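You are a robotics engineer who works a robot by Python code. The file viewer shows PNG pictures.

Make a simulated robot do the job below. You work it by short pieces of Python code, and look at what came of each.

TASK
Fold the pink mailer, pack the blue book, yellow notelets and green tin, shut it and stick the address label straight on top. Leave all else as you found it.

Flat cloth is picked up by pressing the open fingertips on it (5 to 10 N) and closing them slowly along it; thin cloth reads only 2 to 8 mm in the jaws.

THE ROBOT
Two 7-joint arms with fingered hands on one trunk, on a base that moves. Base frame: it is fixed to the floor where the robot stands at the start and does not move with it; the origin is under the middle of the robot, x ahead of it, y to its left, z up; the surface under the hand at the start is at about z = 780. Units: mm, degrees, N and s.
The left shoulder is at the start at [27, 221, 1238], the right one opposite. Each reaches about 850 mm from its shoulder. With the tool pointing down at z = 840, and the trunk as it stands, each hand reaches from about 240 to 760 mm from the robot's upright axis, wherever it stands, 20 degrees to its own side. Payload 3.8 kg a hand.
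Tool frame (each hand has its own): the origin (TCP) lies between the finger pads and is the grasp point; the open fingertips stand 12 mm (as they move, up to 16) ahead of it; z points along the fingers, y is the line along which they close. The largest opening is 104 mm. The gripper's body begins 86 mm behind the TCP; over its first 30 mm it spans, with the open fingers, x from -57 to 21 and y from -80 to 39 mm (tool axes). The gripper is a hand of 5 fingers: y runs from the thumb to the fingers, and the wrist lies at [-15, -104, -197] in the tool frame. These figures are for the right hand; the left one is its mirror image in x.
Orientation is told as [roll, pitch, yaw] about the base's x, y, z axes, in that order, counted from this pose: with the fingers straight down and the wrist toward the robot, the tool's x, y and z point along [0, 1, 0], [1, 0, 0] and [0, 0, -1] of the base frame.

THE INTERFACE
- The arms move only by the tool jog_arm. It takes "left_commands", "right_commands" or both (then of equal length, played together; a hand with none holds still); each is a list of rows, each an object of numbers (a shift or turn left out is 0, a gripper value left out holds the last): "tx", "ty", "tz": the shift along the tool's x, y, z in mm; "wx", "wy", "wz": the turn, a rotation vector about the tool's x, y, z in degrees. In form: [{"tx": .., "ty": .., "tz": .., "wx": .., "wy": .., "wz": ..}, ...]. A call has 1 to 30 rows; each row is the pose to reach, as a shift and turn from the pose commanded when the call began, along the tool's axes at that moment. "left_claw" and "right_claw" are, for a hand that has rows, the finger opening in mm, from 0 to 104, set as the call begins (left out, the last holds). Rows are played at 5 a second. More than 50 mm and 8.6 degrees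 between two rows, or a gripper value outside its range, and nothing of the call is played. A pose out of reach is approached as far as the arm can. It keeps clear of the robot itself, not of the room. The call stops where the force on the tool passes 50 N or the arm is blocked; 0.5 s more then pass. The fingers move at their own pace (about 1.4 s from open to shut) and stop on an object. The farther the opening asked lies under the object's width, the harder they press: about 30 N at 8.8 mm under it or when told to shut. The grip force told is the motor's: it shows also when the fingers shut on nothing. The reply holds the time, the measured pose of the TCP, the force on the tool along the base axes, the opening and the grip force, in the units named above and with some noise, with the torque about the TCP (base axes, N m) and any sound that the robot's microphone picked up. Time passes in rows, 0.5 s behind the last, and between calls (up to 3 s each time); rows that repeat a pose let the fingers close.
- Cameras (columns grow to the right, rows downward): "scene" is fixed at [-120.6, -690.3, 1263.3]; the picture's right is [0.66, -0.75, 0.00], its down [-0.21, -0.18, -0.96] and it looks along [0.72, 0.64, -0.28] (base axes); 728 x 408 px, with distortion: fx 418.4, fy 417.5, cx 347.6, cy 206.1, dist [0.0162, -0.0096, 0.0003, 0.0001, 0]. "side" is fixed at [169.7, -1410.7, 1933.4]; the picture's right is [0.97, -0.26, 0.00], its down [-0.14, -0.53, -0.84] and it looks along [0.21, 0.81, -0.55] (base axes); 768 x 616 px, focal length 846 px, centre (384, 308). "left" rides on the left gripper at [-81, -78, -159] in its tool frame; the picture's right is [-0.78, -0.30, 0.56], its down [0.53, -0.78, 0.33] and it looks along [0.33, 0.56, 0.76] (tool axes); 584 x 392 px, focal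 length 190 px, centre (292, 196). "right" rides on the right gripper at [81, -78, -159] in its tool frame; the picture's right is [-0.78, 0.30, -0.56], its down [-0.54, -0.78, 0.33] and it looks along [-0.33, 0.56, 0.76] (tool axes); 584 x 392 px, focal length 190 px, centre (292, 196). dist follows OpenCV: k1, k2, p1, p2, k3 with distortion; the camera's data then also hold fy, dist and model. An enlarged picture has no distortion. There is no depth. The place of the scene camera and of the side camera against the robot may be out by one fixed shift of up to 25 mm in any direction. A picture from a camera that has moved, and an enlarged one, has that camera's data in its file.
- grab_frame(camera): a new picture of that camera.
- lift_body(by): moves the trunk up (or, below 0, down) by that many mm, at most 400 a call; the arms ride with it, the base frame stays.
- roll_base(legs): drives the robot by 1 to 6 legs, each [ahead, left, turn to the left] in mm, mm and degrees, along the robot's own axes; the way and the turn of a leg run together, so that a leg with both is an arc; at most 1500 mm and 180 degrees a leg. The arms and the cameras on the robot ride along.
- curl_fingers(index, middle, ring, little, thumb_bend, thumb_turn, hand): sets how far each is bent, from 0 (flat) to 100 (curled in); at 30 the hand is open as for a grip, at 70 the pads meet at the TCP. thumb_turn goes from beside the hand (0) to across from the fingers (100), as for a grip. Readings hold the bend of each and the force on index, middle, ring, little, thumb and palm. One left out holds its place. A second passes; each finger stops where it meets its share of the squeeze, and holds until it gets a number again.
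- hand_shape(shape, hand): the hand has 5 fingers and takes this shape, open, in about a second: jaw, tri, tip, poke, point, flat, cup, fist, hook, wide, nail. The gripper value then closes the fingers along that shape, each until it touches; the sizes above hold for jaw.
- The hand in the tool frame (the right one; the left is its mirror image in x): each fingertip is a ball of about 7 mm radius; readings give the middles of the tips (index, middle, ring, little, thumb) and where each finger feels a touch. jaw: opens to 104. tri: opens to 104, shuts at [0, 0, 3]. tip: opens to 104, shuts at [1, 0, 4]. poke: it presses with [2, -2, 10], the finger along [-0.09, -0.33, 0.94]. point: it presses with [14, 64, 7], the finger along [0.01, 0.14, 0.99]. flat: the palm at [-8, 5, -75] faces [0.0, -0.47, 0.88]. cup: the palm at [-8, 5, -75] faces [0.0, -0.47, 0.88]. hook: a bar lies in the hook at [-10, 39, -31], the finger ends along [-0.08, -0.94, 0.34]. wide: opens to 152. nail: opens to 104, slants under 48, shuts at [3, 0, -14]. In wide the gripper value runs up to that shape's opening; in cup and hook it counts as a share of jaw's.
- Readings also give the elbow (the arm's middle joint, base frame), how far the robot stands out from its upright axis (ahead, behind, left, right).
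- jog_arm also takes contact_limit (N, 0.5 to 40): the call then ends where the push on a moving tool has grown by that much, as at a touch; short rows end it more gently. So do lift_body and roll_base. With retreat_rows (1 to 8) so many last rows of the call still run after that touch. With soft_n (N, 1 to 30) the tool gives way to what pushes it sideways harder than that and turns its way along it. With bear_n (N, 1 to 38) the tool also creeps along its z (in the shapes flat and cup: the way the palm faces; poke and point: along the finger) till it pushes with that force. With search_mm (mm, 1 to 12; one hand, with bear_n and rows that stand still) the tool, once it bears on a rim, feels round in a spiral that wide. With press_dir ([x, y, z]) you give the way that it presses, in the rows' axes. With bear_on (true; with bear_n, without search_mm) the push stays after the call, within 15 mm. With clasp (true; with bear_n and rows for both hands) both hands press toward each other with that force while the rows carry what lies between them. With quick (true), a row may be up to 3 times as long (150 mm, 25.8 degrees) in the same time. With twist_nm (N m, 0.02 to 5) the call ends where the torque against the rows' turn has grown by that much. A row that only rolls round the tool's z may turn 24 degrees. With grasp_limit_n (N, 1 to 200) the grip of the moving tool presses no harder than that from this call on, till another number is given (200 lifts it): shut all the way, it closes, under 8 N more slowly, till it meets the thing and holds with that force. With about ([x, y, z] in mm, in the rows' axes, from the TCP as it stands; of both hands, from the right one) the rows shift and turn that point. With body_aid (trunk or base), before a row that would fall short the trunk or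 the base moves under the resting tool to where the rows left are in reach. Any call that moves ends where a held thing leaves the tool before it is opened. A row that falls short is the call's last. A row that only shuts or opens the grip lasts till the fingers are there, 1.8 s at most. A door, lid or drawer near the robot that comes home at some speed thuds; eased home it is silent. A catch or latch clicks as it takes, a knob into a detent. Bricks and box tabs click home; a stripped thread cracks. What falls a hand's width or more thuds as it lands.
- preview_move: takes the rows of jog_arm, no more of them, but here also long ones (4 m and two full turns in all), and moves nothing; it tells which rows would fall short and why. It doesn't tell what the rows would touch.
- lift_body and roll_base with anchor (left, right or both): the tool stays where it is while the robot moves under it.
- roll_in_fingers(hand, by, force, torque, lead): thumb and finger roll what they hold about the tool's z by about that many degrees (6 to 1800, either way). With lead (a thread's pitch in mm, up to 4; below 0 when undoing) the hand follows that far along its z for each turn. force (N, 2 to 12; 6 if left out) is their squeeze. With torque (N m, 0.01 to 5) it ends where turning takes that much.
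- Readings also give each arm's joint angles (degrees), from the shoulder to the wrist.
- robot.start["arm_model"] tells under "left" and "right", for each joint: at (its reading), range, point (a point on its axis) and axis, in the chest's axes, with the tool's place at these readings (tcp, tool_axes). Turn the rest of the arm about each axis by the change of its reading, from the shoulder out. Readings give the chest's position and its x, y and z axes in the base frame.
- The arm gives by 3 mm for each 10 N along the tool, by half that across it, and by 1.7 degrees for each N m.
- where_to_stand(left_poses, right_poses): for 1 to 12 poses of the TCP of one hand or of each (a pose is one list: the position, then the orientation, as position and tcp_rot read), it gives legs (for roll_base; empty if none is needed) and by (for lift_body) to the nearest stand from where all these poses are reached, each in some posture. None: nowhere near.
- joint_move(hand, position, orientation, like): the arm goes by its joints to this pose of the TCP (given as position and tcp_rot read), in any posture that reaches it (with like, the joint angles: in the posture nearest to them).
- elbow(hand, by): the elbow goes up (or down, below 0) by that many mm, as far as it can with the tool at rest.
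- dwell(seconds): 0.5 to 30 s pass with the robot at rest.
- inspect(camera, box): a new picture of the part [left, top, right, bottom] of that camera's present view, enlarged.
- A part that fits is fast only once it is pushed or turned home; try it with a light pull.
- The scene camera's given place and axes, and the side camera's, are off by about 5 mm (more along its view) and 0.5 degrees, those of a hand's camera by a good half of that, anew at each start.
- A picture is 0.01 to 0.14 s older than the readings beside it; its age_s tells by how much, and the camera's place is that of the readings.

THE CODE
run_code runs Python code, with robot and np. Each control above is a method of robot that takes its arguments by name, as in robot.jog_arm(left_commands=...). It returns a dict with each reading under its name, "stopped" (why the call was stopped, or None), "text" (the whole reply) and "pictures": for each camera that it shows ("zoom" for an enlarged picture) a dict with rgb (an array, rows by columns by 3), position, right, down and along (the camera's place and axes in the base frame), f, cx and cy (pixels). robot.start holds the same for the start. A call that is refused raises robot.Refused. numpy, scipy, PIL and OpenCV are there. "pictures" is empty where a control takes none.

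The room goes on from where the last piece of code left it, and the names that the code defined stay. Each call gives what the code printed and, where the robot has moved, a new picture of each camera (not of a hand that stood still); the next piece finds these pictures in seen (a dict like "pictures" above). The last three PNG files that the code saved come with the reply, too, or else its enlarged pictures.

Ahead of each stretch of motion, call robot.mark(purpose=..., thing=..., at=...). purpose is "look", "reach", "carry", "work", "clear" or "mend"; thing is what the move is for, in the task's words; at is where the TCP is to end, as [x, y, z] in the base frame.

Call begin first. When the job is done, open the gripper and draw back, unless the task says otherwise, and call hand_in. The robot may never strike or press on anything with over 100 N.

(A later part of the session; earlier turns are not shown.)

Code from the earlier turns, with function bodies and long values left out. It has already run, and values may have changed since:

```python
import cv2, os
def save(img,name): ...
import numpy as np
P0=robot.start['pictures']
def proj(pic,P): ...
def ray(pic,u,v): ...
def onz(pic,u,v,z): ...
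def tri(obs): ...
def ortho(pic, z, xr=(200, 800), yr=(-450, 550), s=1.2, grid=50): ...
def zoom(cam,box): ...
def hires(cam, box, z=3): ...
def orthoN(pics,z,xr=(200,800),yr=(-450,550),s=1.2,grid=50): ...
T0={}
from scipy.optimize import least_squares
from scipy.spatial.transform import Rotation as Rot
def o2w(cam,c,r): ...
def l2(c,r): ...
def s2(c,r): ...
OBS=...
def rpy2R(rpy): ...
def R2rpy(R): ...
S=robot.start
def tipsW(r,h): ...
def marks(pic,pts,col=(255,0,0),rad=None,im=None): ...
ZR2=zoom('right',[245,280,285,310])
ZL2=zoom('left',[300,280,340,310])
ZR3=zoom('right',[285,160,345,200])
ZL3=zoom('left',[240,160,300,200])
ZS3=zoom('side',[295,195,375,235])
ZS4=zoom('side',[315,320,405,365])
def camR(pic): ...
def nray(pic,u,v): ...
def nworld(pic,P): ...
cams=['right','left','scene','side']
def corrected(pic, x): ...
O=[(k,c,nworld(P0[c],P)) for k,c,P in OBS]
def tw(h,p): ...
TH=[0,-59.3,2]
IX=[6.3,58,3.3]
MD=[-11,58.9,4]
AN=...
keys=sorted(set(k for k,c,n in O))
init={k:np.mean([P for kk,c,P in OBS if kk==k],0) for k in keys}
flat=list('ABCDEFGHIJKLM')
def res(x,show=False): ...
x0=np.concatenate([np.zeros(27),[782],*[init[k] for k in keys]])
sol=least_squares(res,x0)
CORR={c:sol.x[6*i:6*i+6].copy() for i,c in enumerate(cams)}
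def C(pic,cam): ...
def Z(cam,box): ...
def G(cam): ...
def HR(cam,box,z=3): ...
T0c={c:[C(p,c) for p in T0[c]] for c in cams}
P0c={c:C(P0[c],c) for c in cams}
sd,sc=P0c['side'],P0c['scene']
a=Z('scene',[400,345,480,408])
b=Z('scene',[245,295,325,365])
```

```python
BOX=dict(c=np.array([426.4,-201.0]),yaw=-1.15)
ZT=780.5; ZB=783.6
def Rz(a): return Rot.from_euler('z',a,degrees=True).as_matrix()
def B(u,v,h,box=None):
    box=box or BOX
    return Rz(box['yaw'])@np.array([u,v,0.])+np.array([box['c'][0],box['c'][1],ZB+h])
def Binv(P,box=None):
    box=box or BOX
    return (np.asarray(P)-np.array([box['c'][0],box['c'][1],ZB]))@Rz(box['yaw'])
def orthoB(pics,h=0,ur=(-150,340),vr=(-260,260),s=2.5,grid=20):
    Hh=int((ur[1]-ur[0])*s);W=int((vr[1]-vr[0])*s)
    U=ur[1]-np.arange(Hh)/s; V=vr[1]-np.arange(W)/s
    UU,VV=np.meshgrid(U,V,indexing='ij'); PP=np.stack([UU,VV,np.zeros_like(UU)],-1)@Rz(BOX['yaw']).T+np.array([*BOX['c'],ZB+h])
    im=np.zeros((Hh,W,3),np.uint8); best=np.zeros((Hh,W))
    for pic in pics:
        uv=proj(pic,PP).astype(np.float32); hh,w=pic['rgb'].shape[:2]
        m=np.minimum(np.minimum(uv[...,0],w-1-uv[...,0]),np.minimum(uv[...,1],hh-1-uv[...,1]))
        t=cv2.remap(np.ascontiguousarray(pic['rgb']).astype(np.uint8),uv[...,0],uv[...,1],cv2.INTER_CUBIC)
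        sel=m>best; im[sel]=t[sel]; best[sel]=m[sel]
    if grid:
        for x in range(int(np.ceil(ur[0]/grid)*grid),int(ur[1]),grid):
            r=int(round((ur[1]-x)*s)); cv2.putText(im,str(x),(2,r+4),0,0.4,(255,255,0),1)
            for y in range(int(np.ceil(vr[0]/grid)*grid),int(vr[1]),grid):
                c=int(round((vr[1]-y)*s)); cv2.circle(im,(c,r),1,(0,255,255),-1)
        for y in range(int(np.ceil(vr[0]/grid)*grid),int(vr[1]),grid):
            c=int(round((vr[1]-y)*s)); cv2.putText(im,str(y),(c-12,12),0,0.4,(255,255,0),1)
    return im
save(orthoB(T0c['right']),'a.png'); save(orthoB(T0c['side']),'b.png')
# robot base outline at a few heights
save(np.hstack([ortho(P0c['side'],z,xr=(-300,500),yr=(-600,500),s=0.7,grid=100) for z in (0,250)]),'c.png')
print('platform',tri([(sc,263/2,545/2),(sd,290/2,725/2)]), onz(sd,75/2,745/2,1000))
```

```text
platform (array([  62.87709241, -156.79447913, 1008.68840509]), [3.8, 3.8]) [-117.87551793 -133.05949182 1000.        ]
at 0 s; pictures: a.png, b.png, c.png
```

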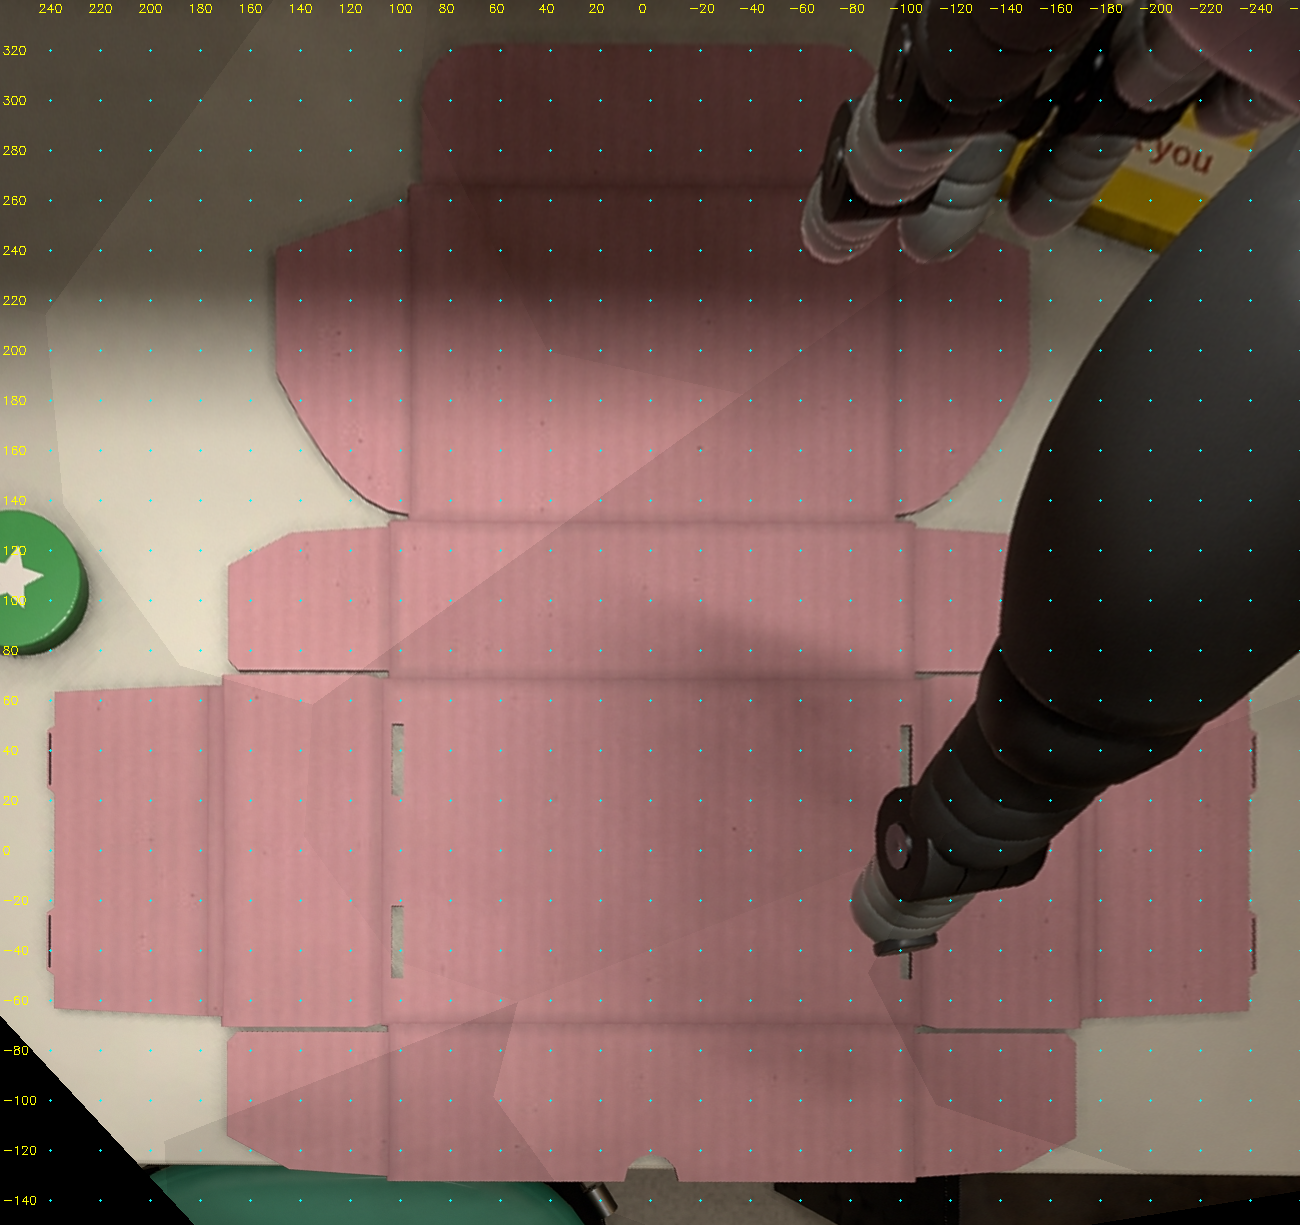

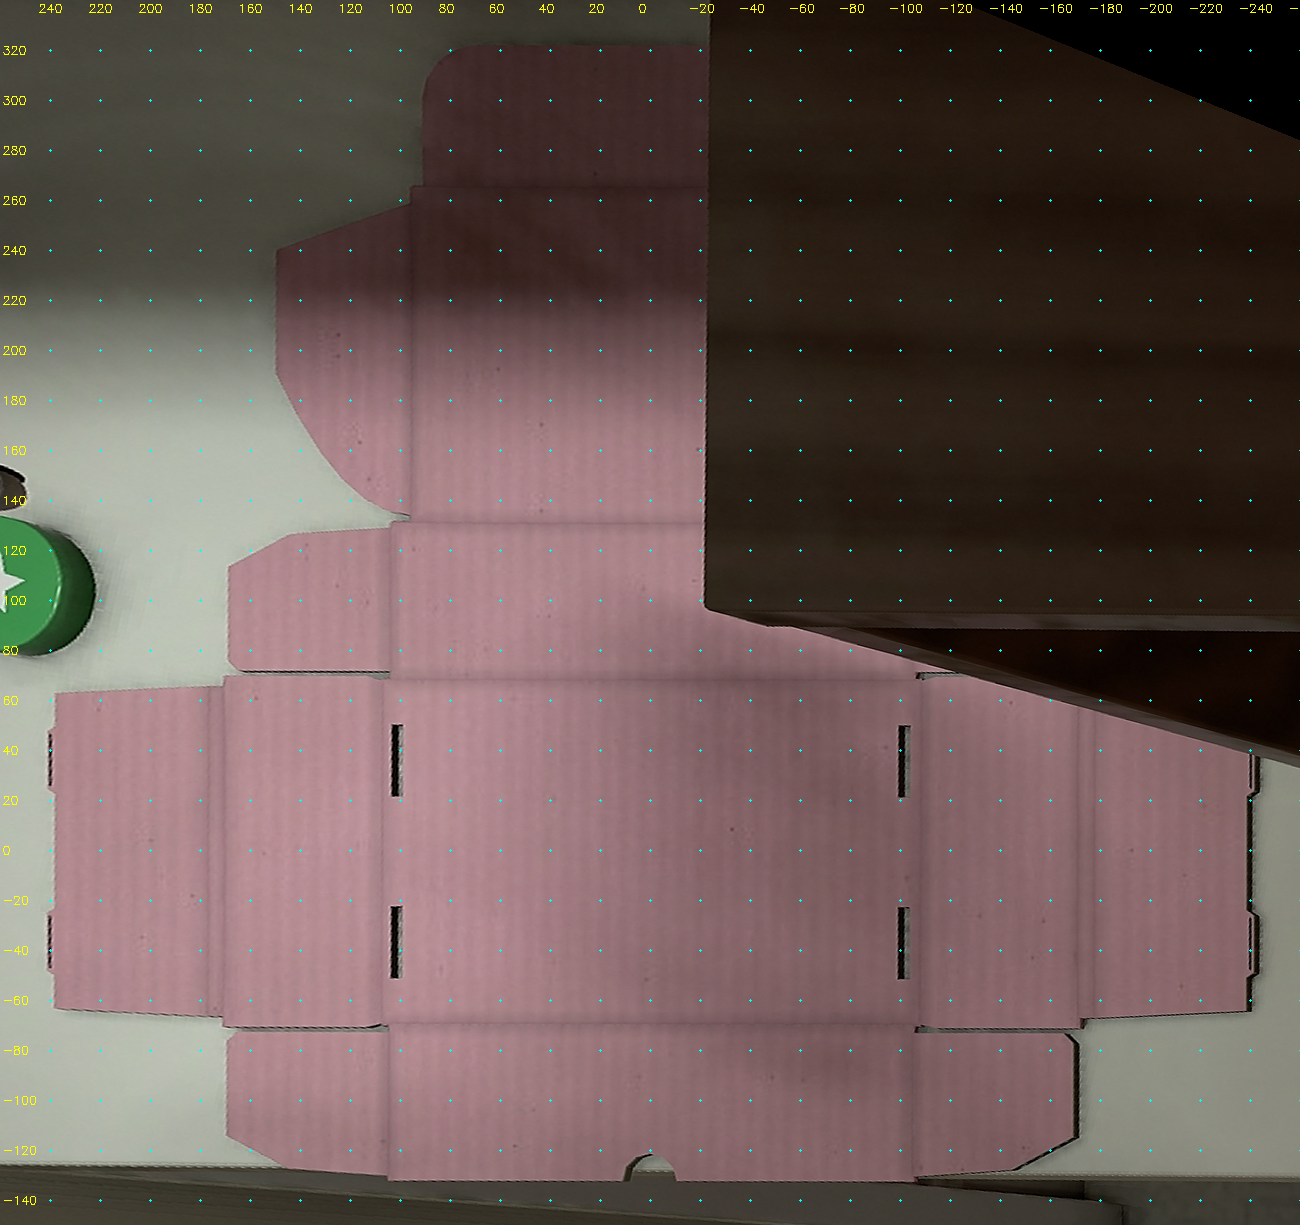

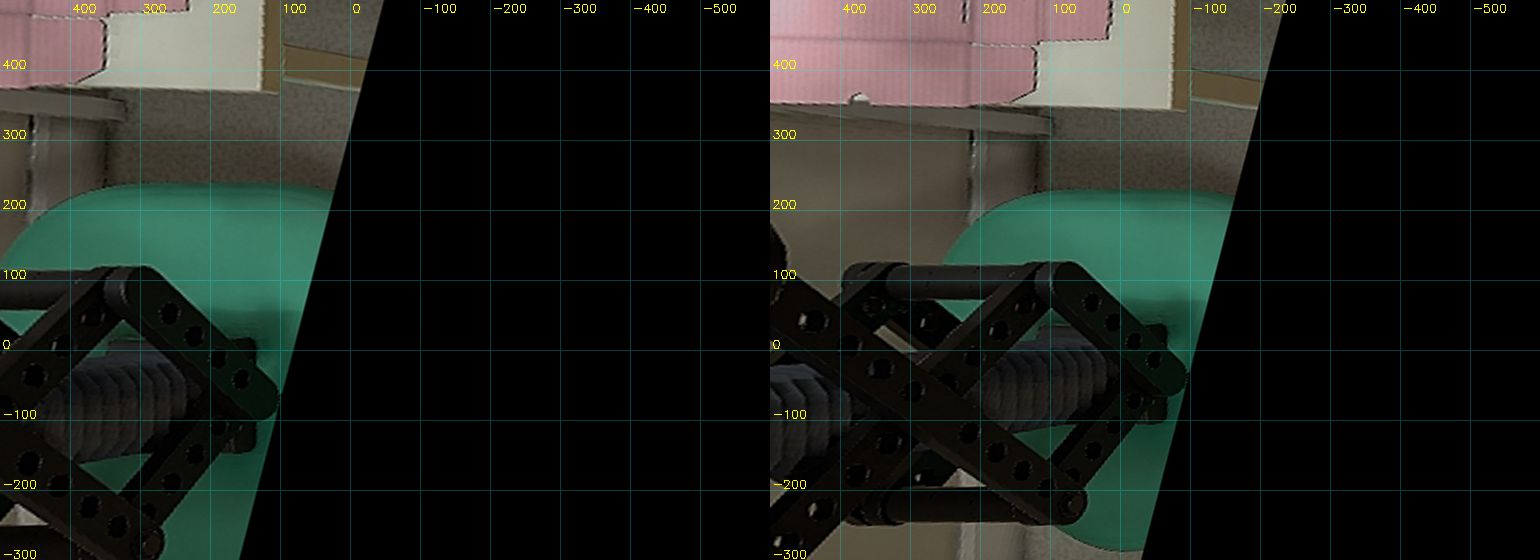

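```python
BOX=dict(c=np.array([426.3,-201.4]),yaw=-1.15)
AM=S['arm_model']
def fk(h,q,chest=None):
    m=AM[h]; R=np.eye(3); t=np.zeros(3); pts=[]; axs=[]
    for i in range(7):
        a=np.array(m['axis'][i]); a=a/np.linalg.norm(a); p=np.array(m['point'][i])
        pts.append(R@p+t); axs.append(R@a)
        Ri=Rot.from_rotvec(a*np.radians(q[i]-m['at'][i])).as_matrix()
        t=R@(p-Ri@p)+t; R=R@Ri
    p=R@np.array(m['tcp'])+t; Rt=R@np.array(m['tool_axes']).T
    pts=np.array(pts); axs=np.array(axs)
    if chest is not None:
        cp,cR=chest; return cR@p+cp,cR@Rt,pts@cR.T+cp,axs@cR.T
    return p,Rt,pts,axs
def chest_of(r): return np.array(r['chest position']),np.array(r['chest axes']).T
def ik(h,p,R,q0,chest,iters=60):
    lim=np.array(AM[h]['range']); q=np.array(q0,float); mid=lim.mean(1); half=(lim[:,1]-lim[:,0])/2
    for it in range(iters):
        pp,RR,pts,axs=fk(h,q,chest)
        e=np.concatenate([(p-pp)/300,Rot.from_matrix(R@RR.T).as_rotvec()])
        J=np.vstack([np.cross(axs,pp-pts).T/300,axs.T])
        Jp=J.T@np.linalg.inv(J@J.T+1e-3*np.eye(6))
        s=(q-mid)/half
        dq=Jp@e-(np.eye(7)-Jp@J)@(0.15*s**5)*(it<iters-10)
        dq=np.degrees(dq); dq*=min(1,15/max(np.abs(dq).max(),1e-9))
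        q=np.clip(q+dq,lim[:,0],lim[:,1])
    pp,RR,pts,axs=fk(h,q,chest)
    return q,np.linalg.norm(pp-p),np.degrees(np.linalg.norm(Rot.from_matrix(R@RR.T).as_rotvec())),pts
def Rhand(yaw,pitch=0,roll=0):
    # pitch<0: fingers lifted forward ; roll about the hand's forward axis
    return rpy2R([roll,pitch,yaw])
def mir(h,p): 
    p=np.array(p,float); return p*[-1,1,1] if h=='left' else p
def tcp_for(h,tip_tool,P,R): return np.asarray(P)-R@mir(h,tip_tool)
BX=dict(c=np.array([332,-201.4]),yaw=-1.15)
STY=[14,104,-22]
tests={'right':[('hold',B(-20,-60,10,BX),Rhand(45),[0,0,0]),('hold90',B(-45,-90,10,BX),Rhand(90),[0,0,0]),('rear',B(78,-150,30,BX),Rhand(90,15),STY),('side0',B(-45,-215,-15,BX),Rhand(20,0),STY),('pinch',B(0,-105,25,BX),Rhand(90),[0,0,0]),('over',B(0,-30,80,BX),Rhand(90),[0,59,3])],
'left':[('lid0',B(200,125,15,BX),Rhand(-80,5),STY),('lid90',B(80,125,130,BX),Rhand(-80,5),STY),('lid120',B(10,125,115,BX),Rhand(-80,5),STY),('front0',B(-120,60,-15,BX),Rhand(-30,0),STY),('side0',B(-45,215,-15,BX),Rhand(-20,0),STY),('pinch',B(0,105,25,BX),Rhand(-90),[0,0,0])]}
cp0,cR0=chest_of(S)
for off in [(-120,-150,0),(-120,-200,0),(-170,-200,0),(-170,-200,-80),(-120,-200,-80)]:
    print(off)
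    ch=(cp0+np.array(off),cR0)
    for h in tests:
        for n,P,R,tt in tests[h]:
            q,e,er,pts=ik(h,tcp_for(h,tt,P,R),R,[30,40,-20,90,0,-40,0],ch)
            print('  ',h,n,q.round(0),round(e,1),round(er,1),'elb',pts[3].round(0),'wr',pts[5].round(0))
```

```text
(-120, -150, 0)
   right hold [ 16.  39. -38. 106.  42. -54.  -7.] 0.0 0.0 elb [ -17. -540. 1010.] wr [ 248. -345.  991.]
   right hold90 [ 32.  47. -52.  95.  85. -62. -64.] 0.0 0.0 elb [  29. -569. 1058.] wr [ 300. -395.  991.]
   right rear [ 57.  38. -57.  53.  85. -78. -86.] 0.0 0.0 elb [ 115. -532. 1107.] wr [ 436. -509. 1037.]
   right side0 [-38.  61.  -3. 116.  35. -26.  15.] 0.0 0.0 elb [-163. -626. 1112.] wr [  97. -514.  944.]
   right pinch [ 39.  44. -51.  85.  89. -66. -69.] 0.0 0.0 elb [  55. -556. 1064.] wr [ 345. -411. 1006.]
   right over [ 43.  46. -51.  92.  89. -70. -61.] 0.0 0.0 elb [  64. -563. 1081.] wr [ 346. -395. 1064.]
   left lid0 [ 64.  11. -52.  20.  83. -68. -87.] 50.5 1.7 elb [ 171.  106. 1112.] wr [ 480.  102. 1000.]
   left lid90 [ 55.  40. -52.  78.  86. -74. -56.] 0.0 0.0 elb [ 105.  242. 1104.] wr [ 410.  116. 1106.]
   left lid120 [ 43.  50. -49.  96.  84. -70. -50.] 0.0 0.0 elb [  54.  281. 1094.] wr [ 340.  118. 1091.]
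   left front0 [-18.  39. -41. 126.  -5. -50.  29.] 0.0 0.0 elb [-156.  242. 1008.] wr [ 47. -10. 944.]
   left side0 [-23.  50. -20. 121.  16. -41.  25.] 0.0 0.0 elb [-153.  287. 1049.] wr [105. 113. 944.]
   left pinch [ 43.  31. -57.  83.  80. -64. -58.] 0.0 0.0 elb [  87.  203. 1046.] wr [ 349.    8. 1006.]
(-120, -200, 0)
   right hold [ 18.  32. -42. 105.  35. -57.  -2.] 0.0 0.0 elb [  -4. -557.  994.] wr [ 248. -345.  991.]
   right hold90 [ 34.  41. -55.  95.  80. -61. -58.] 0.0 0.0 elb [  44. -595. 1046.] wr [ 300. -395.  991.]
   right rear [ 57.  36. -58.  58.  83. -76. -79.] 0.0 0.0 elb [ 119. -571. 1101.] wr [ 436. -509. 1037.]
   right side0 [-31.  57. -11. 120.  23. -33.  23.] 0.0 0.0 elb [-162. -661. 1085.] wr [  97. -514.  944.]
   right pinch [ 41.  39. -54.  86.  84. -65. -63.] 0.0 0.0 elb [  69. -584. 1055.] wr [ 345. -411. 1006.]
   right over [ 45.  40. -54.  92.  85. -68. -55.] 0.0 0.0 elb [  81. -589. 1071.] wr [ 346. -395. 1064.]
   left lid0 [ 63.  17. -51.  24.  85. -69. -89.] 50.6 2.2 elb [ 164.   86. 1110.] wr [ 475.   99. 1004.]
   left lid90 [ 54.  44. -50.  75.  89. -76. -62.] 0.0 0.0 elb [  94.  209. 1110.] wr [ 410.  116. 1106.]
   left lid120 [ 41.  55. -46.  94.  89. -71. -57.] 0.0 0.0 elb [  38.  248. 1105.] wr [ 340.  118. 1091.]
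   left front0 [-22.  48. -35. 128.   1. -44.  30.] 0.0 0.0 elb [-160.  228. 1041.] wr [ 47. -10. 944.]
   left side0 [-28.  56. -13. 119.  24. -34.  22.] 0.0 0.0 elb [-155.  261. 1081.] wr [105. 113. 944.]
   left pinch [ 41.  38. -55.  85.  84. -65. -63.] 0.0 0.0 elb [  73.  180. 1055.] wr [ 349.    8. 1006.]
(-170, -200, 0)
   right hold [ 26.  28. -43.  94.  40. -56.  -7.] 0.0 0.0 elb [ -18. -539. 1000.] wr [ 248. -345.  991.]
   right hold90 [ 41.  35. -55.  82.  83. -63. -64.] 0.0 0.0 elb [  26. -568. 1048.] wr [ 300. -395.  991.]
   right rear [ 67.  19. -55.  25.  79. -77. -93.] 0.0 0.0 elb [ 119. -493. 1126.] wr [ 436. -509. 1037.]
   right side0 [-17.  54. -17. 114.  30. -37.  16.] 0.0 0.0 elb [-179. -651. 1060.] wr [  97. -514.  944.]
   right pinch [ 47.  31. -55.  71.  86. -67. -69.] 0.0 0.0 elb [  52. -551. 1060.] wr [ 345. -411. 1006.]
   right over [ 51.  33. -55.  78.  87. -71. -61.] 0.0 0.0 elb [  61. -559. 1078.] wr [ 346. -395. 1064.]
   left lid0 [ 66.  13. -51.  17.  82. -70. -91.] 99.2 3.9 elb [ 124.   65. 1122.] wr [ 433.   86. 1011.]
   left lid90 [ 62.  34. -52.  56.  88. -78. -70.] 0.0 0.0 elb [  84.  166. 1121.] wr [ 410.  116. 1106.]
   left lid120 [ 50.  47. -49.  80.  89. -74. -61.] 0.0 0.0 elb [  27.  220. 1103.] wr [ 340.  118. 1091.]
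   left front0 [-15.  43. -33. 122.  10. -46.  21.] 0.0 0.0 elb [-187.  210. 1018.] wr [ 47. -10. 944.]
   left side0 [-15.  53. -18. 112.  31. -38.  15.] 0.0 0.0 elb [-174.  248. 1054.] wr [105. 113. 944.]
   left pinch [ 48.  30. -55.  69.  86. -68. -70.] 0.0 0.0 elb [  55.  146. 1061.] wr [ 349.    8. 1006.]
(-170, -200, -80)
   right hold [ 32.  32. -42. 104.  43. -65.  -1.] 0.0 0.0 elb [   1. -558.  941.] wr [ 248. -345.  991.]
   right hold90 [ 46.  40. -54.  92.  85. -69. -55.] 0.0 0.0 elb [  34. -589.  994.] wr [ 300. -395.  991.]
   right rear [ 70.  29. -60.  44.  85. -84. -82.] 0.0 0.0 elb [ 109. -540. 1065.] wr [ 436. -509. 1037.]
   right side0 [-24.  58.  -3. 126.  37. -47.  17.] 0.0 0.0 elb [-188. -667. 1005.] wr [  97. -514.  944.]
   right pinch [ 52.  36. -54.  81.  89. -73. -60.] 0.0 0.0 elb [  58. -573. 1007.] wr [ 345. -411. 1006.]
   right over [ 58.  36. -55.  85.  91. -76. -54.] 0.0 0.0 elb [  72. -574. 1029.] wr [ 346. -395. 1064.]
   left lid0 [ 72.  14. -49.  18.  80. -77. -87.] 73.8 3.4 elb [ 134.   71. 1074.] wr [ 455.   95. 1003.]
   left lid90 [ 69.  38. -54.  62.  92. -83. -63.] 0.0 0.0 elb [  89.  182. 1074.] wr [ 410.  116. 1106.]
   left lid120 [ 58.  51. -50.  86.  93. -79. -55.] 0.0 0.0 elb [  33.  233. 1056.] wr [ 340.  118. 1091.]
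   left front0 [-14.  49. -29. 136.  16. -58.  24.] 0.0 0.0 elb [-176.  232.  957.] wr [ 47. -10. 944.]
   left side0 [-21.  58.  -6. 125.  37. -47.  16.] 0.0 0.0 elb [-180.  266. 1001.] wr [105. 113. 944.]
   left pinch [ 53.  35. -54.  80.  88. -73. -61.] 0.0 0.0 elb [  62.  169. 1008.] wr [ 349.    8. 1006.]
(-120, -200, -80)
   right hold [ 25.  36. -41. 115.  39. -67.   4.] 0.0 0.0 elb [  19. -576.  935.] wr [ 248. -345.  991.]
   right hold90 [ 40.  46. -53. 104.  83. -67. -49.] 0.0 0.0 elb [  54. -613.  992.] wr [ 300. -395.  991.]
   right rear [ 63.  42. -60.  67.  87. -82. -72.] 0.0 0.0 elb [ 119. -596. 1054.] wr [ 436. -509. 1037.]
   right side0 [-39.  45.   9. 134.  35. -49.   6.] 0.0 0.0 elb [-207. -632.  990.] wr [  97. -514.  944.]
   right pinch [ 46.  43. -53.  95.  87. -70. -54.] 0.0 0.0 elb [  77. -603. 1002.] wr [ 345. -411. 1006.]
   right over [ 53.  43. -53.  99.  89. -74. -48.] 0.0 0.0 elb [  94. -602. 1022.] wr [ 346. -395. 1064.]
   left lid0 [ 72.  15. -48.  17.  82. -77. -89.] 27.4 1.3 elb [ 183.   74. 1072.] wr [502. 106. 996.]
   left lid90 [ 62.  48. -52.  80.  94. -81. -56.] 0.0 0.0 elb [ 100.  222. 1064.] wr [ 410.  116. 1106.]
   left lid120 [ 49.  59. -45.  99.  94. -77. -50.] 0.0 0.0 elb [  45.  260. 1055.] wr [ 340.  118. 1091.]
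   left front0 [-22.  56. -30. 142.   6. -54.  33.] 0.0 0.0 elb [-145.  254.  987.] wr [ 47. -10. 944.]
   left side0 [-37.  49.   7. 132.  35. -48.  10.] 0.0 0.0 elb [-192.  244.  995.] wr [105. 113. 944.]
   left pinch [ 47.  42. -53.  94.  87. -70. -54.] 0.0 0.0 elb [  81.  199. 1002.] wr [ 349.    8. 1006.]
at 0 s; pictures: none, as the robot has not moved
```

```python
from scipy.spatial.transform import Slerp
LAST={'r':S}
CMD={h:(np.array(S[h+'_position'],float),rpy2R(S[h+'_tcp_rot'])) for h in ('left','right')}
def meas(h,r=None):
    r=r or LAST['r']; return np.array(r[h+'_position'],float),rpy2R(r[h+'_tcp_rot'])
def cmd_from(h,r):
    p,R=meas(h,r); F=np.array(r[h+'_force'],float)
    if np.linalg.norm(F)>1.5:
        f=R.T@F; p=p-R@(f*[0.15,0.15,0.3])
    return p,R
def brief(r,hs=('left','right')):
    print('t',r['t'],'stopped:',r['stopped'])
    for h in hs:
        p,R=meas(h,r)
        print(' ',h,'p',r[h+'_position'],'uvh',Binv(p).round(1),'rot',r[h+'_tcp_rot'],'F',r[h+'_force'],'gap',r[h+'_finger_gap'],'grip',r[h+'_gripper_force'],'ff',r[h+'_finger forces'],'q',np.round(r[h+'_joint angles']).astype(int).tolist())
    known=('t:','left_','right_','trunk travel','robot x','stands out','chest')
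    for l in r['text'].split('\n'):
        if not l.startswith(known): print('  |',l)
def took(r,resync=('left','right'),show=('left','right')):
    LAST['r']=r
    for h in resync: CMD[h]=cmd_from(h,r)
    if show: brief(r,show)
    return r
def rows_of(h,poses):
    p0,Rc=CMD[h]; out=[]
    for p,R in poses:
        t=Rc.T@(np.asarray(p)-p0); w=np.degrees(Rot.from_matrix(Rc.T@R).as_rotvec())
        out.append(dict(tx=float(t[0]),ty=float(t[1]),tz=float(t[2]),wx=float(w[0]),wy=float(w[1]),wz=float(w[2])))
    return out
def ang(Ra,Rb): return np.degrees(np.linalg.norm(Rot.from_matrix(Ra.T@Rb).as_rotvec()))
def lerp(a,b,s):
    return (a[0]+(np.asarray(b[0])-a[0])*s, a[1]@Rot.from_rotvec(s*Rot.from_matrix(a[1].T@b[1]).as_rotvec()).as_matrix())
def path(start,wps,v=35,w=7,n=None,blend=15,ease=True):
    # flowing path through waypoints, corners rounded by 'blend' mm
    W=[start]+[(np.asarray(p,float),R) for p,R in wps]
    if blend and len(W)>2:
        Q=[W[0]]
        for i in range(1,len(W)-1):
            la=max(np.linalg.norm(W[i][0]-W[i-1][0]),1e-6); lb=max(np.linalg.norm(W[i][0]-W[i+1][0]),1e-6)
            a=lerp(W[i],W[i-1],min(0.45,blend/la)); b=lerp(W[i],W[i+1],min(0.45,blend/lb))
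            for s in np.linspace(0,1,6): Q.append(lerp(lerp(a,W[i],s),lerp(W[i],b,s),s))
        W=Q+[W[-1]]
    d=np.array([max(np.linalg.norm(W[i+1][0]-W[i][0])/v,ang(W[i][1],W[i+1][1])/w,1e-9) for i in range(len(W)-1)])
    cs=np.concatenate([[0],np.cumsum(d)]); T=cs[-1]
    if n is None: n=max(1,int(np.ceil(T+(1.5 if ease and T>1 else 0))))
    if ease and n>=3:
        wt=np.ones(n); wt[0]=0.5; wt[-1]=0.35
        if n>=6: wt[-2]=0.7
    else: wt=np.ones(n)
    ss=np.cumsum(wt)/wt.sum()*T; out=[]
    for s in ss:
        i=min(np.searchsorted(cs,s-1e-12)-1,len(d)-1); i=max(i,0)
        out.append(lerp(W[i],W[i+1],min(1,(s-cs[i])/d[i])))
    return out
def P(h,wps,**k): return path(CMD[h],wps,**k)
def preview(left=None,right=None):
    a={}
    if left: a['left_commands']=rows_of('left',left)
    if right: a['right_commands']=rows_of('right',right)
    r=robot.preview_move(**a); print('preview:',r['text']); return r
def jog(left=None,right=None,show=None,**k):
    a={}; PS={'left':left,'right':right}
    n=max(len(x) for x in (left,right) if x)
    for h in PS:
        if PS[h]:
            PS[h]=list(PS[h])+[PS[h][-1]]*(n-len(PS[h])); a[h+'_commands']=rows_of(h,PS[h])
    r=robot.jog_arm(**a,**k); LAST['r']=r
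    for h in PS:
        if PS[h]:
            m=cmd_from(h,r); tgt=PS[h][-1]
            if r['stopped'] or 'bear_n' in k or 'soft_n' in k or np.linalg.norm(m[0]-tgt[0])>3 or ang(m[1],tgt[1])>2.5: CMD[h]=m
            elif np.linalg.norm(r[h+'_force'])<1.5: CMD[h]=lerp(tgt,m,0.5)
            else: CMD[h]=tgt
    brief(r,show or [h for h in PS if PS[h]])
    return r
def mark(purpose,thing,at): robot.mark(purpose=purpose,thing=thing,at=[float(round(x,1)) for x in at])
mark('reach','pink mailer',[340,-336,1001])
r=took(robot.roll_base(legs=[[-100,-140,0]]))
print(r['text'])
```

```text
t 2.4 stopped: None
  left p [372.0, 21.3, 1073.9] uvh [-58.8 221.6 290.3] rot [0.1, 0.0, 0.4] F [1.0, -0.4, 0.4] gap 103.8 grip 0.1 ff [0.1, 0.0, 0.0, 0.0, 0.1, 0.0] q [34, 10, -13, 124, 10, -115, 19]
  right p [340.4, -331.7, 1001.7] uvh [ -83.3 -132.   218.1] rot [0.1, 0.2, 0.3] F [0.0, -0.6, -0.2] gap 103.4 grip 0.1 ff [0.0, 0.1, 0.1, 0.0, 0.1, 0.0] q [61, 68, -63, 131, 46, -77, 63]
t: 2.4
left_position: [372.0, 21.3, 1073.9]
left_tcp_rot: [0.1, 0.0, 0.4]
left_force: [1.0, -0.4, 0.4]
left_wrist_torque: [-0.01, -0.01, 0.0]
left_finger_gap: 103.8
left_gripper_force: 0.1
left_shape: jaw
left_bend: [30.0, 30.0, 30.0, 30.0, 30.0, 97.0]
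left_finger forces: [0.1, 0.0, 0.0, 0.0, 0.1, 0.0]
left_fingertips: [[-6.2, 57.7, 3.5], [10.8, 58.8, 3.8], [27.6, 60.0, -0.7], [43.4, 57.2, -18.9], [0.6, -59.0, 1.5]]
left_joint angles: [34.0, 10.5, -13.4, 123.9, 9.5, -115.0, 18.7]
left_elbow: [101.6, 126.1, 1007.6]
right_position: [340.4, -331.7, 1001.7]
right_tcp_rot: [0.1, 0.2, 0.3]
right_force: [0.0, -0.6, -0.2]
right_wrist_torque: [0.01, -0.02, -0.02]
right_finger_gap: 103.4
right_gripper_force: 0.1
right_shape: jaw
right_bend: [30.0, 30.0, 30.0, 30.0, 30.0, 97.0]
right_finger forces: [0.0, 0.1, 0.1, 0.0, 0.1, 0.0]
right_fingertips: [[6.6, 57.8, 3.1], [-11.3, 58.9, 4.1], [-28.3, 59.0, -0.2], [-42.9, 57.8, -18.6], [-0.4, -59.2, 2.1]]
right_joint angles: [60.9, 67.6, -63.4, 131.4, 46.1, -77.0, 63.0]
right_elbow: [52.5, -620.0, 1177.9]
trunk travel left (down, up): [-311.0, 145.0]
robot x, y, heading: [-100.2, -139.1, 0.4]
stands out: [548.0, 388.0, 346.0, 551.0]
chest position: [-112.0, -140.2, 1240.3]
chest axes: [[0.9983, 0.0062, -0.0577], [-0.0063, 1.0, -0.0003], [0.0577, 0.0006, 0.9983]]
at 2 s; pictures: scene, right, left, side
```

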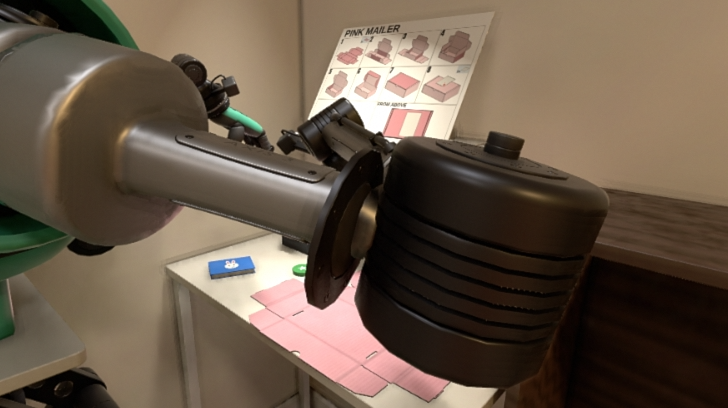

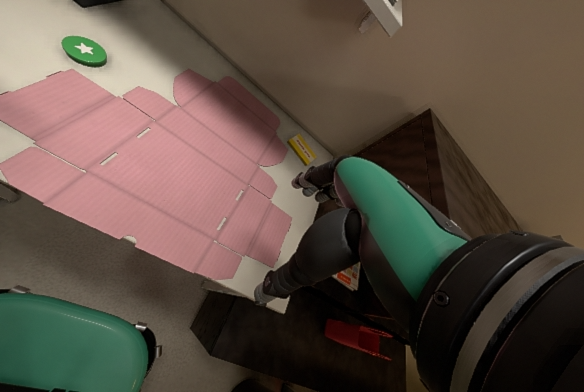

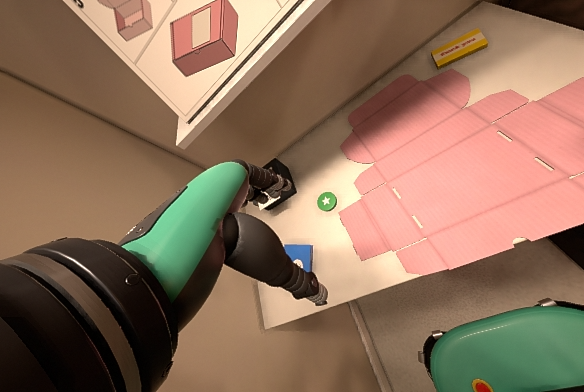

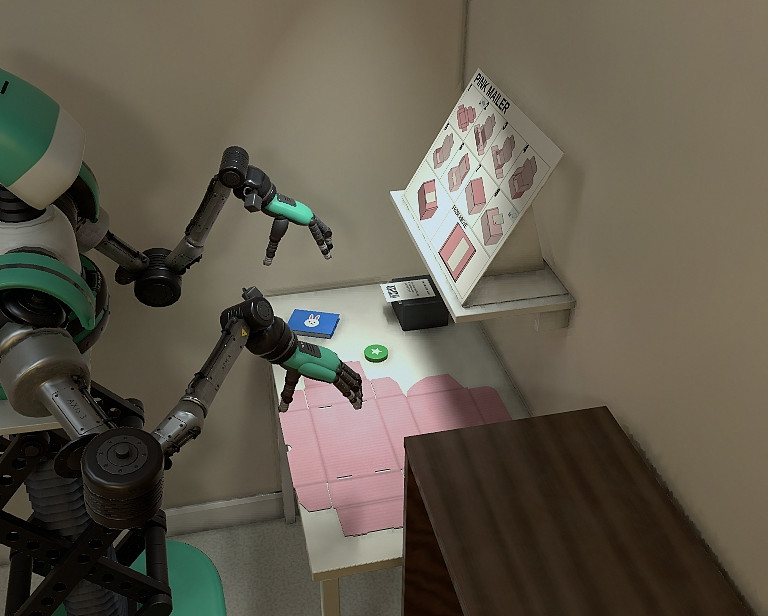

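```python
T1={'left':HR('left',[300,0,584,300],3),'right':HR('right',[0,20,340,300],3)}
save(orthoN(T1['left'],793,xr=(600,800),yr=(-500,-280),s=4,grid=20),'b.png')
save(orthoN(T1['right'],793,xr=(600,800),yr=(-500,-280),s=4,grid=20),'c.png')
Rh=Rhand(-1.15)
tgt=B(-19,-20,30)
pr=P('right',[(tgt+[0,0,50],Rh),(tgt,Rh)],v=40,blend=40)
preview(right=pr)
mark('reach','pink mailer',B(-19,-20,15))
r=jog(right=pr,right_claw=58)
print(r['right_fingertips'],Binv(tipsW(r,'right')).round(1))
```

```text
preview: every row is in reach
right fingertips at the last pose, as now bent (base frame): [[466.0, -217.0, 810.0], [466.0, -234.0, 809.0], [466.0, -251.0, 813.0], [464.0, -266.0, 832.0], [349.0, -221.0, 811.0]]
t 4.4 stopped: None
  right p [407.4, -219.9, 812.6] uvh [-18.5 -18.9  29. ] rot [0.1, 0.0, -1.3] F [-0.4, 0.3, -0.1] gap 57.5 grip 0.1 ff [0.0, 0.0, 0.0, 0.1, 0.0, 0.0] q [52, 35, -77, 97, 20, -67, 72]
  | right joints allow a turn about the tool's z of: [120.0, -140.0]
[[5.7, 35.9, 4.2], [-11.0, 36.0, 4.6], [-26.3, 37.4, 0.6], [-42.1, 38.4, -11.4], [-0.1, -36.0, 3.2]] [[ 17.4 -13.3  24.8]
 [ 17.4 -30.   24.4]
 [ 18.8 -45.3  28.4]
 [ 19.8 -61.1  40.3]
 [-54.5 -18.9  25.8]]
at 4 s; pictures: scene, right, side, b.png, c.png
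```

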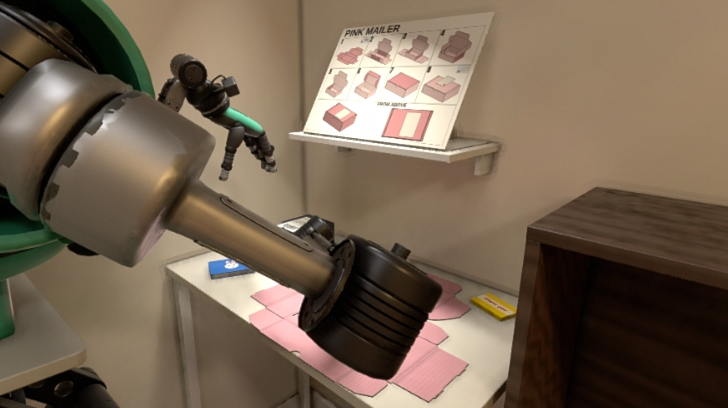

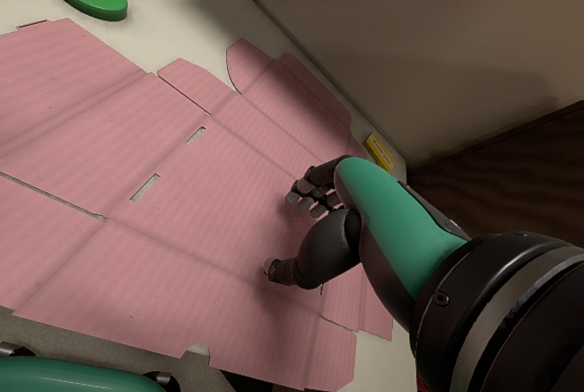

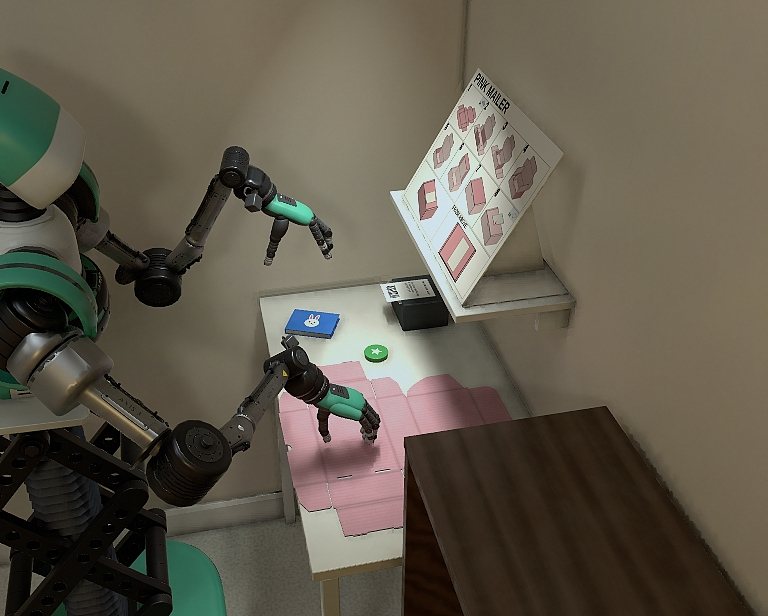

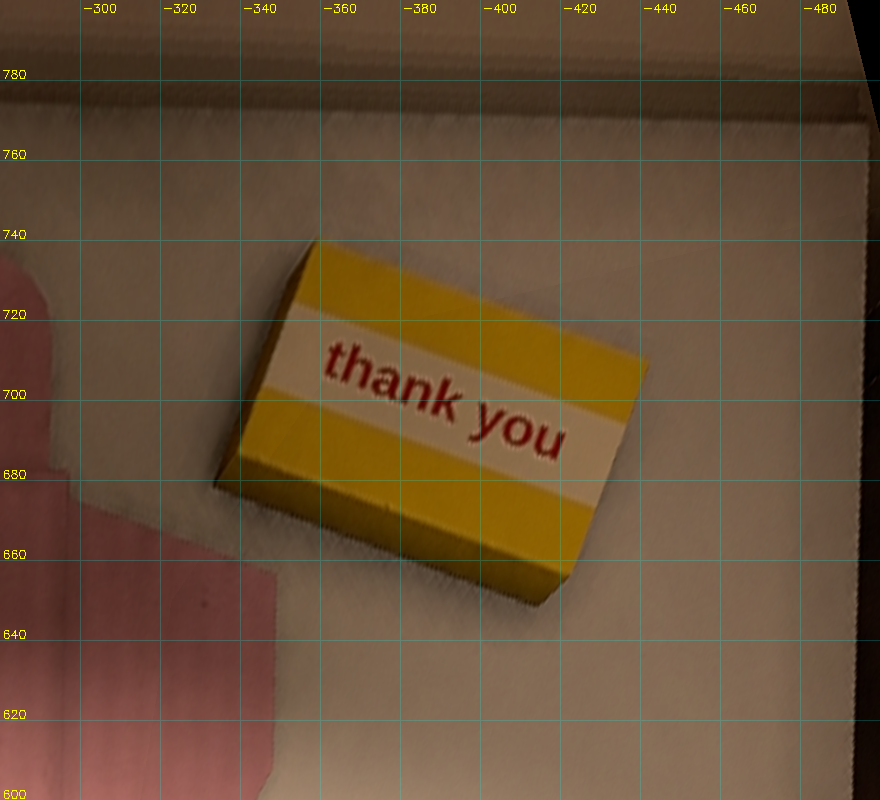

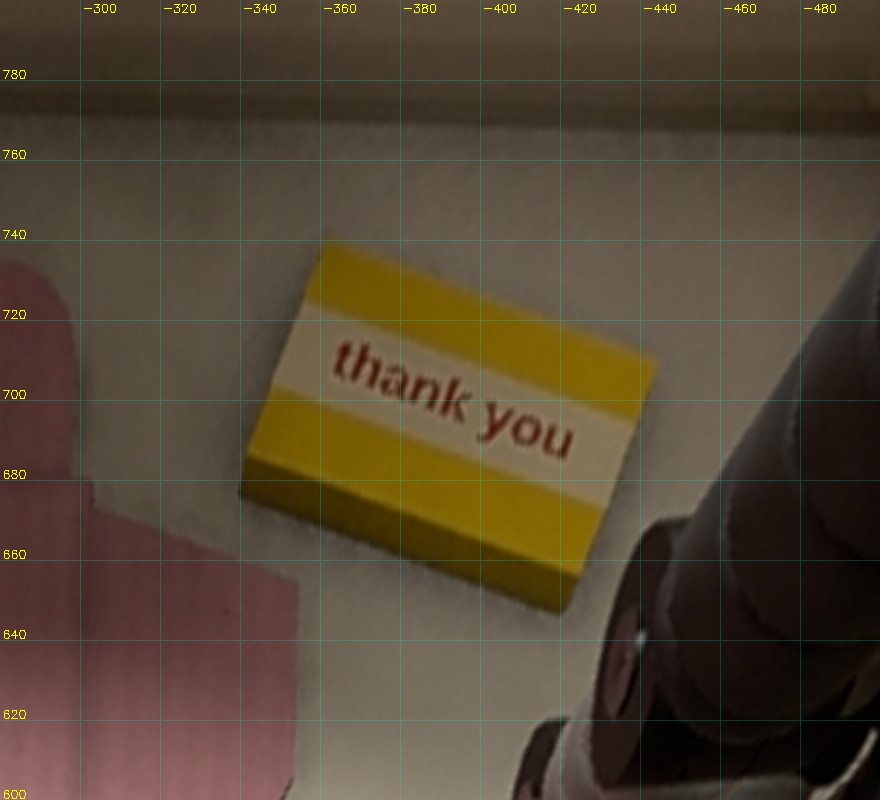

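```python
T2=HR('right',[0,20,400,392],3)
save(orthoB(T2,ur=(-150,200),vr=(-200,250),s=2.5),'a.png')
Rh=Rhand(-1.15,-1.0)
pr=P('right',[(B(-19,-20,6),Rh)],n=8,ease=False)
r=jog(right=pr,contact_limit=4)
print(r['right_fingertips'],Binv(tipsW(r,'right')).round(1))
```

```text
t 6.6 stopped: stopped in row 8 (right hand): the force on the tool changed by as much as was asked; the commanded pose now lies on the row's line, as far along as the tool got
  right p [408.2, -222.1, 795.3] uvh [-17.7 -21.1  11.7] rot [0.3, -0.7, -1.1] F [0.4, 0.6, 0.8] gap 57.8 grip 0.0 ff [0.0, 0.1, 0.1, 0.1, 1.1, 0.0] q [50, 34, -78, 95, 17, -64, 73]
  | right joints allow a turn about the tool's z of: [120.0, -50.0]
  | stopped in row 8 (right hand): the force on the tool changed by as much as was asked; the commanded pose now lies on the row's line, as far along as the tool got
[[5.7, 35.9, 4.2], [-11.0, 36.0, 4.6], [-26.3, 37.4, 0.6], [-42.1, 38.4, -11.4], [-1.3, -37.7, 2.5]] [[ 18.3 -15.3   8. ]
 [ 18.4 -32.    7.5]
 [ 19.7 -47.3  11.4]
 [ 20.6 -63.2  23.3]
 [-55.3 -22.4   8.7]]
at 7 s; pictures: scene, right, side, a.png
```

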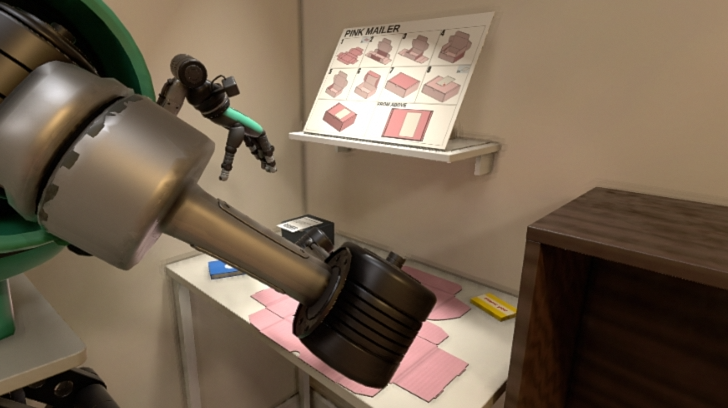

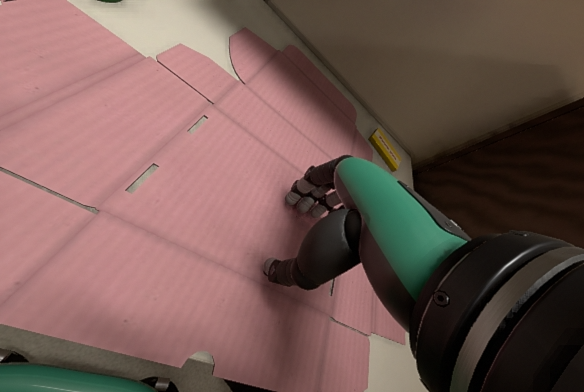

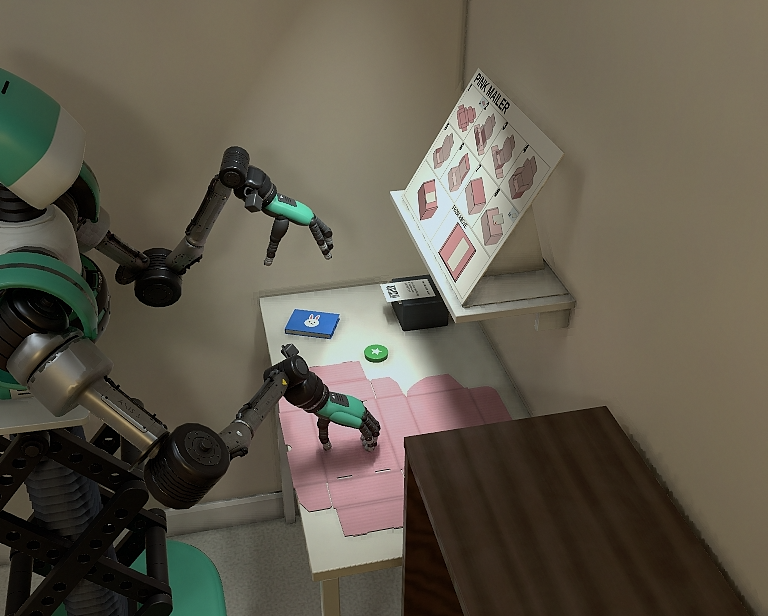

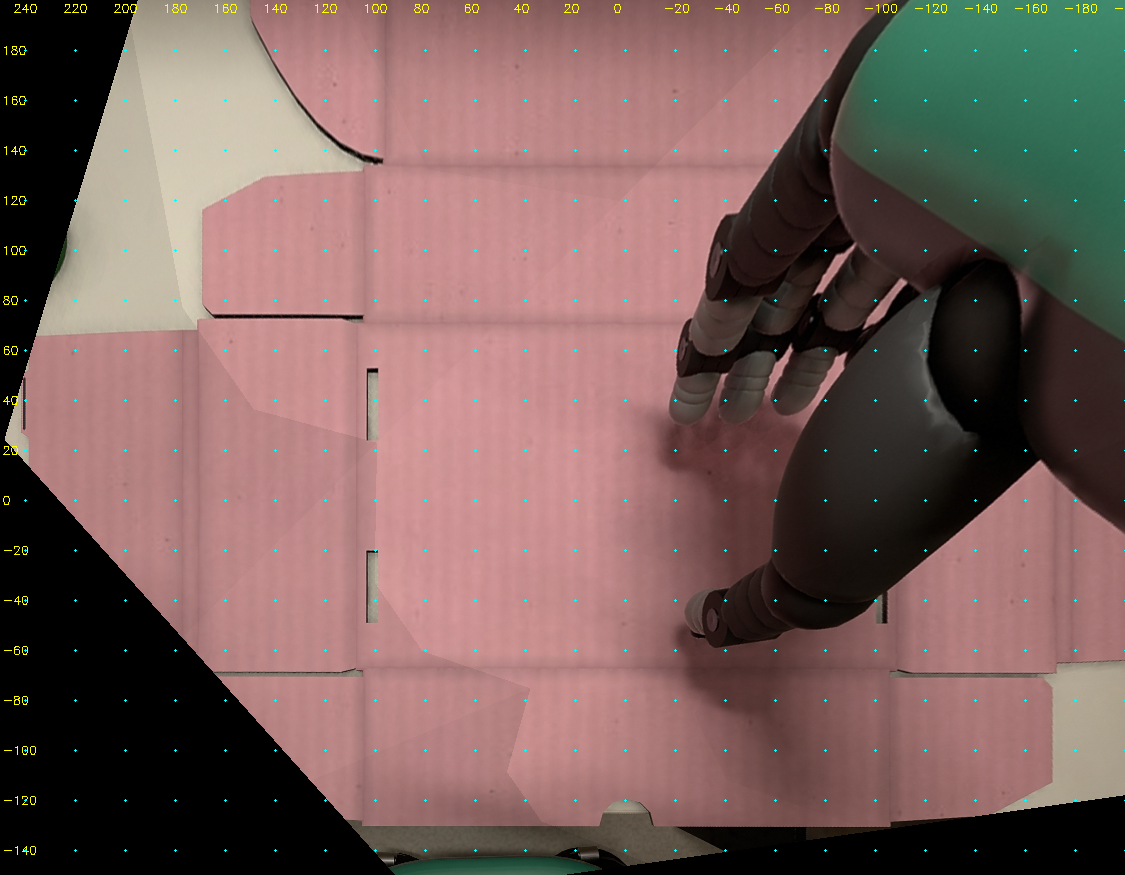

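```python
p0,Rc=CMD['right']
d=Rz(-1.15)@np.array([-95,36,0.])
mark('work','pink mailer',p0+d)
pr=[(p0,Rc)]*3+path((p0,Rc),[(p0+d,Rc)],v=9)
r=jog(right=pr,bear_n=6)
print(r['right_fingertips'],Binv(tipsW(r,'right')).round(1))
BOX=dict(c=BOX['c']+d[:2]+[1,0],yaw=-1.15)
T2=HR('right',[0,20,400,392],3)
save(orthoB(T2,ur=(-150,200),vr=(-200,250),s=2.5),'a.png')
```

```text
t 10.2 stopped: None
  right p [315.0, -185.2, 795.7] uvh [-111.6   14.    12.1] rot [-0.1, -1.0, -1.2] F [2.1, -1.6, 7.3] gap 58.4 grip 0.0 ff [1.0, 0.5, 0.0, 0.1, 7.0, 0.0] q [42, 35, -80, 110, 7, -76, 81]
  | right joints allow a turn about the tool's z of: [60.0, -70.0]
[[5.7, 35.9, 4.2], [-11.0, 36.0, 4.6], [-26.3, 37.4, 0.6], [-42.1, 38.4, -11.4], [-0.1, -37.7, 3.3]] [[ -75.6   19.6    8.5]
 [ -75.5    2.9    8.1]
 [ -74.2  -12.4   12.2]
 [ -73.4  -28.2   24.2]
 [-149.2   13.9    8.1]]
at 10 s; pictures: scene, right, side, a.png
```

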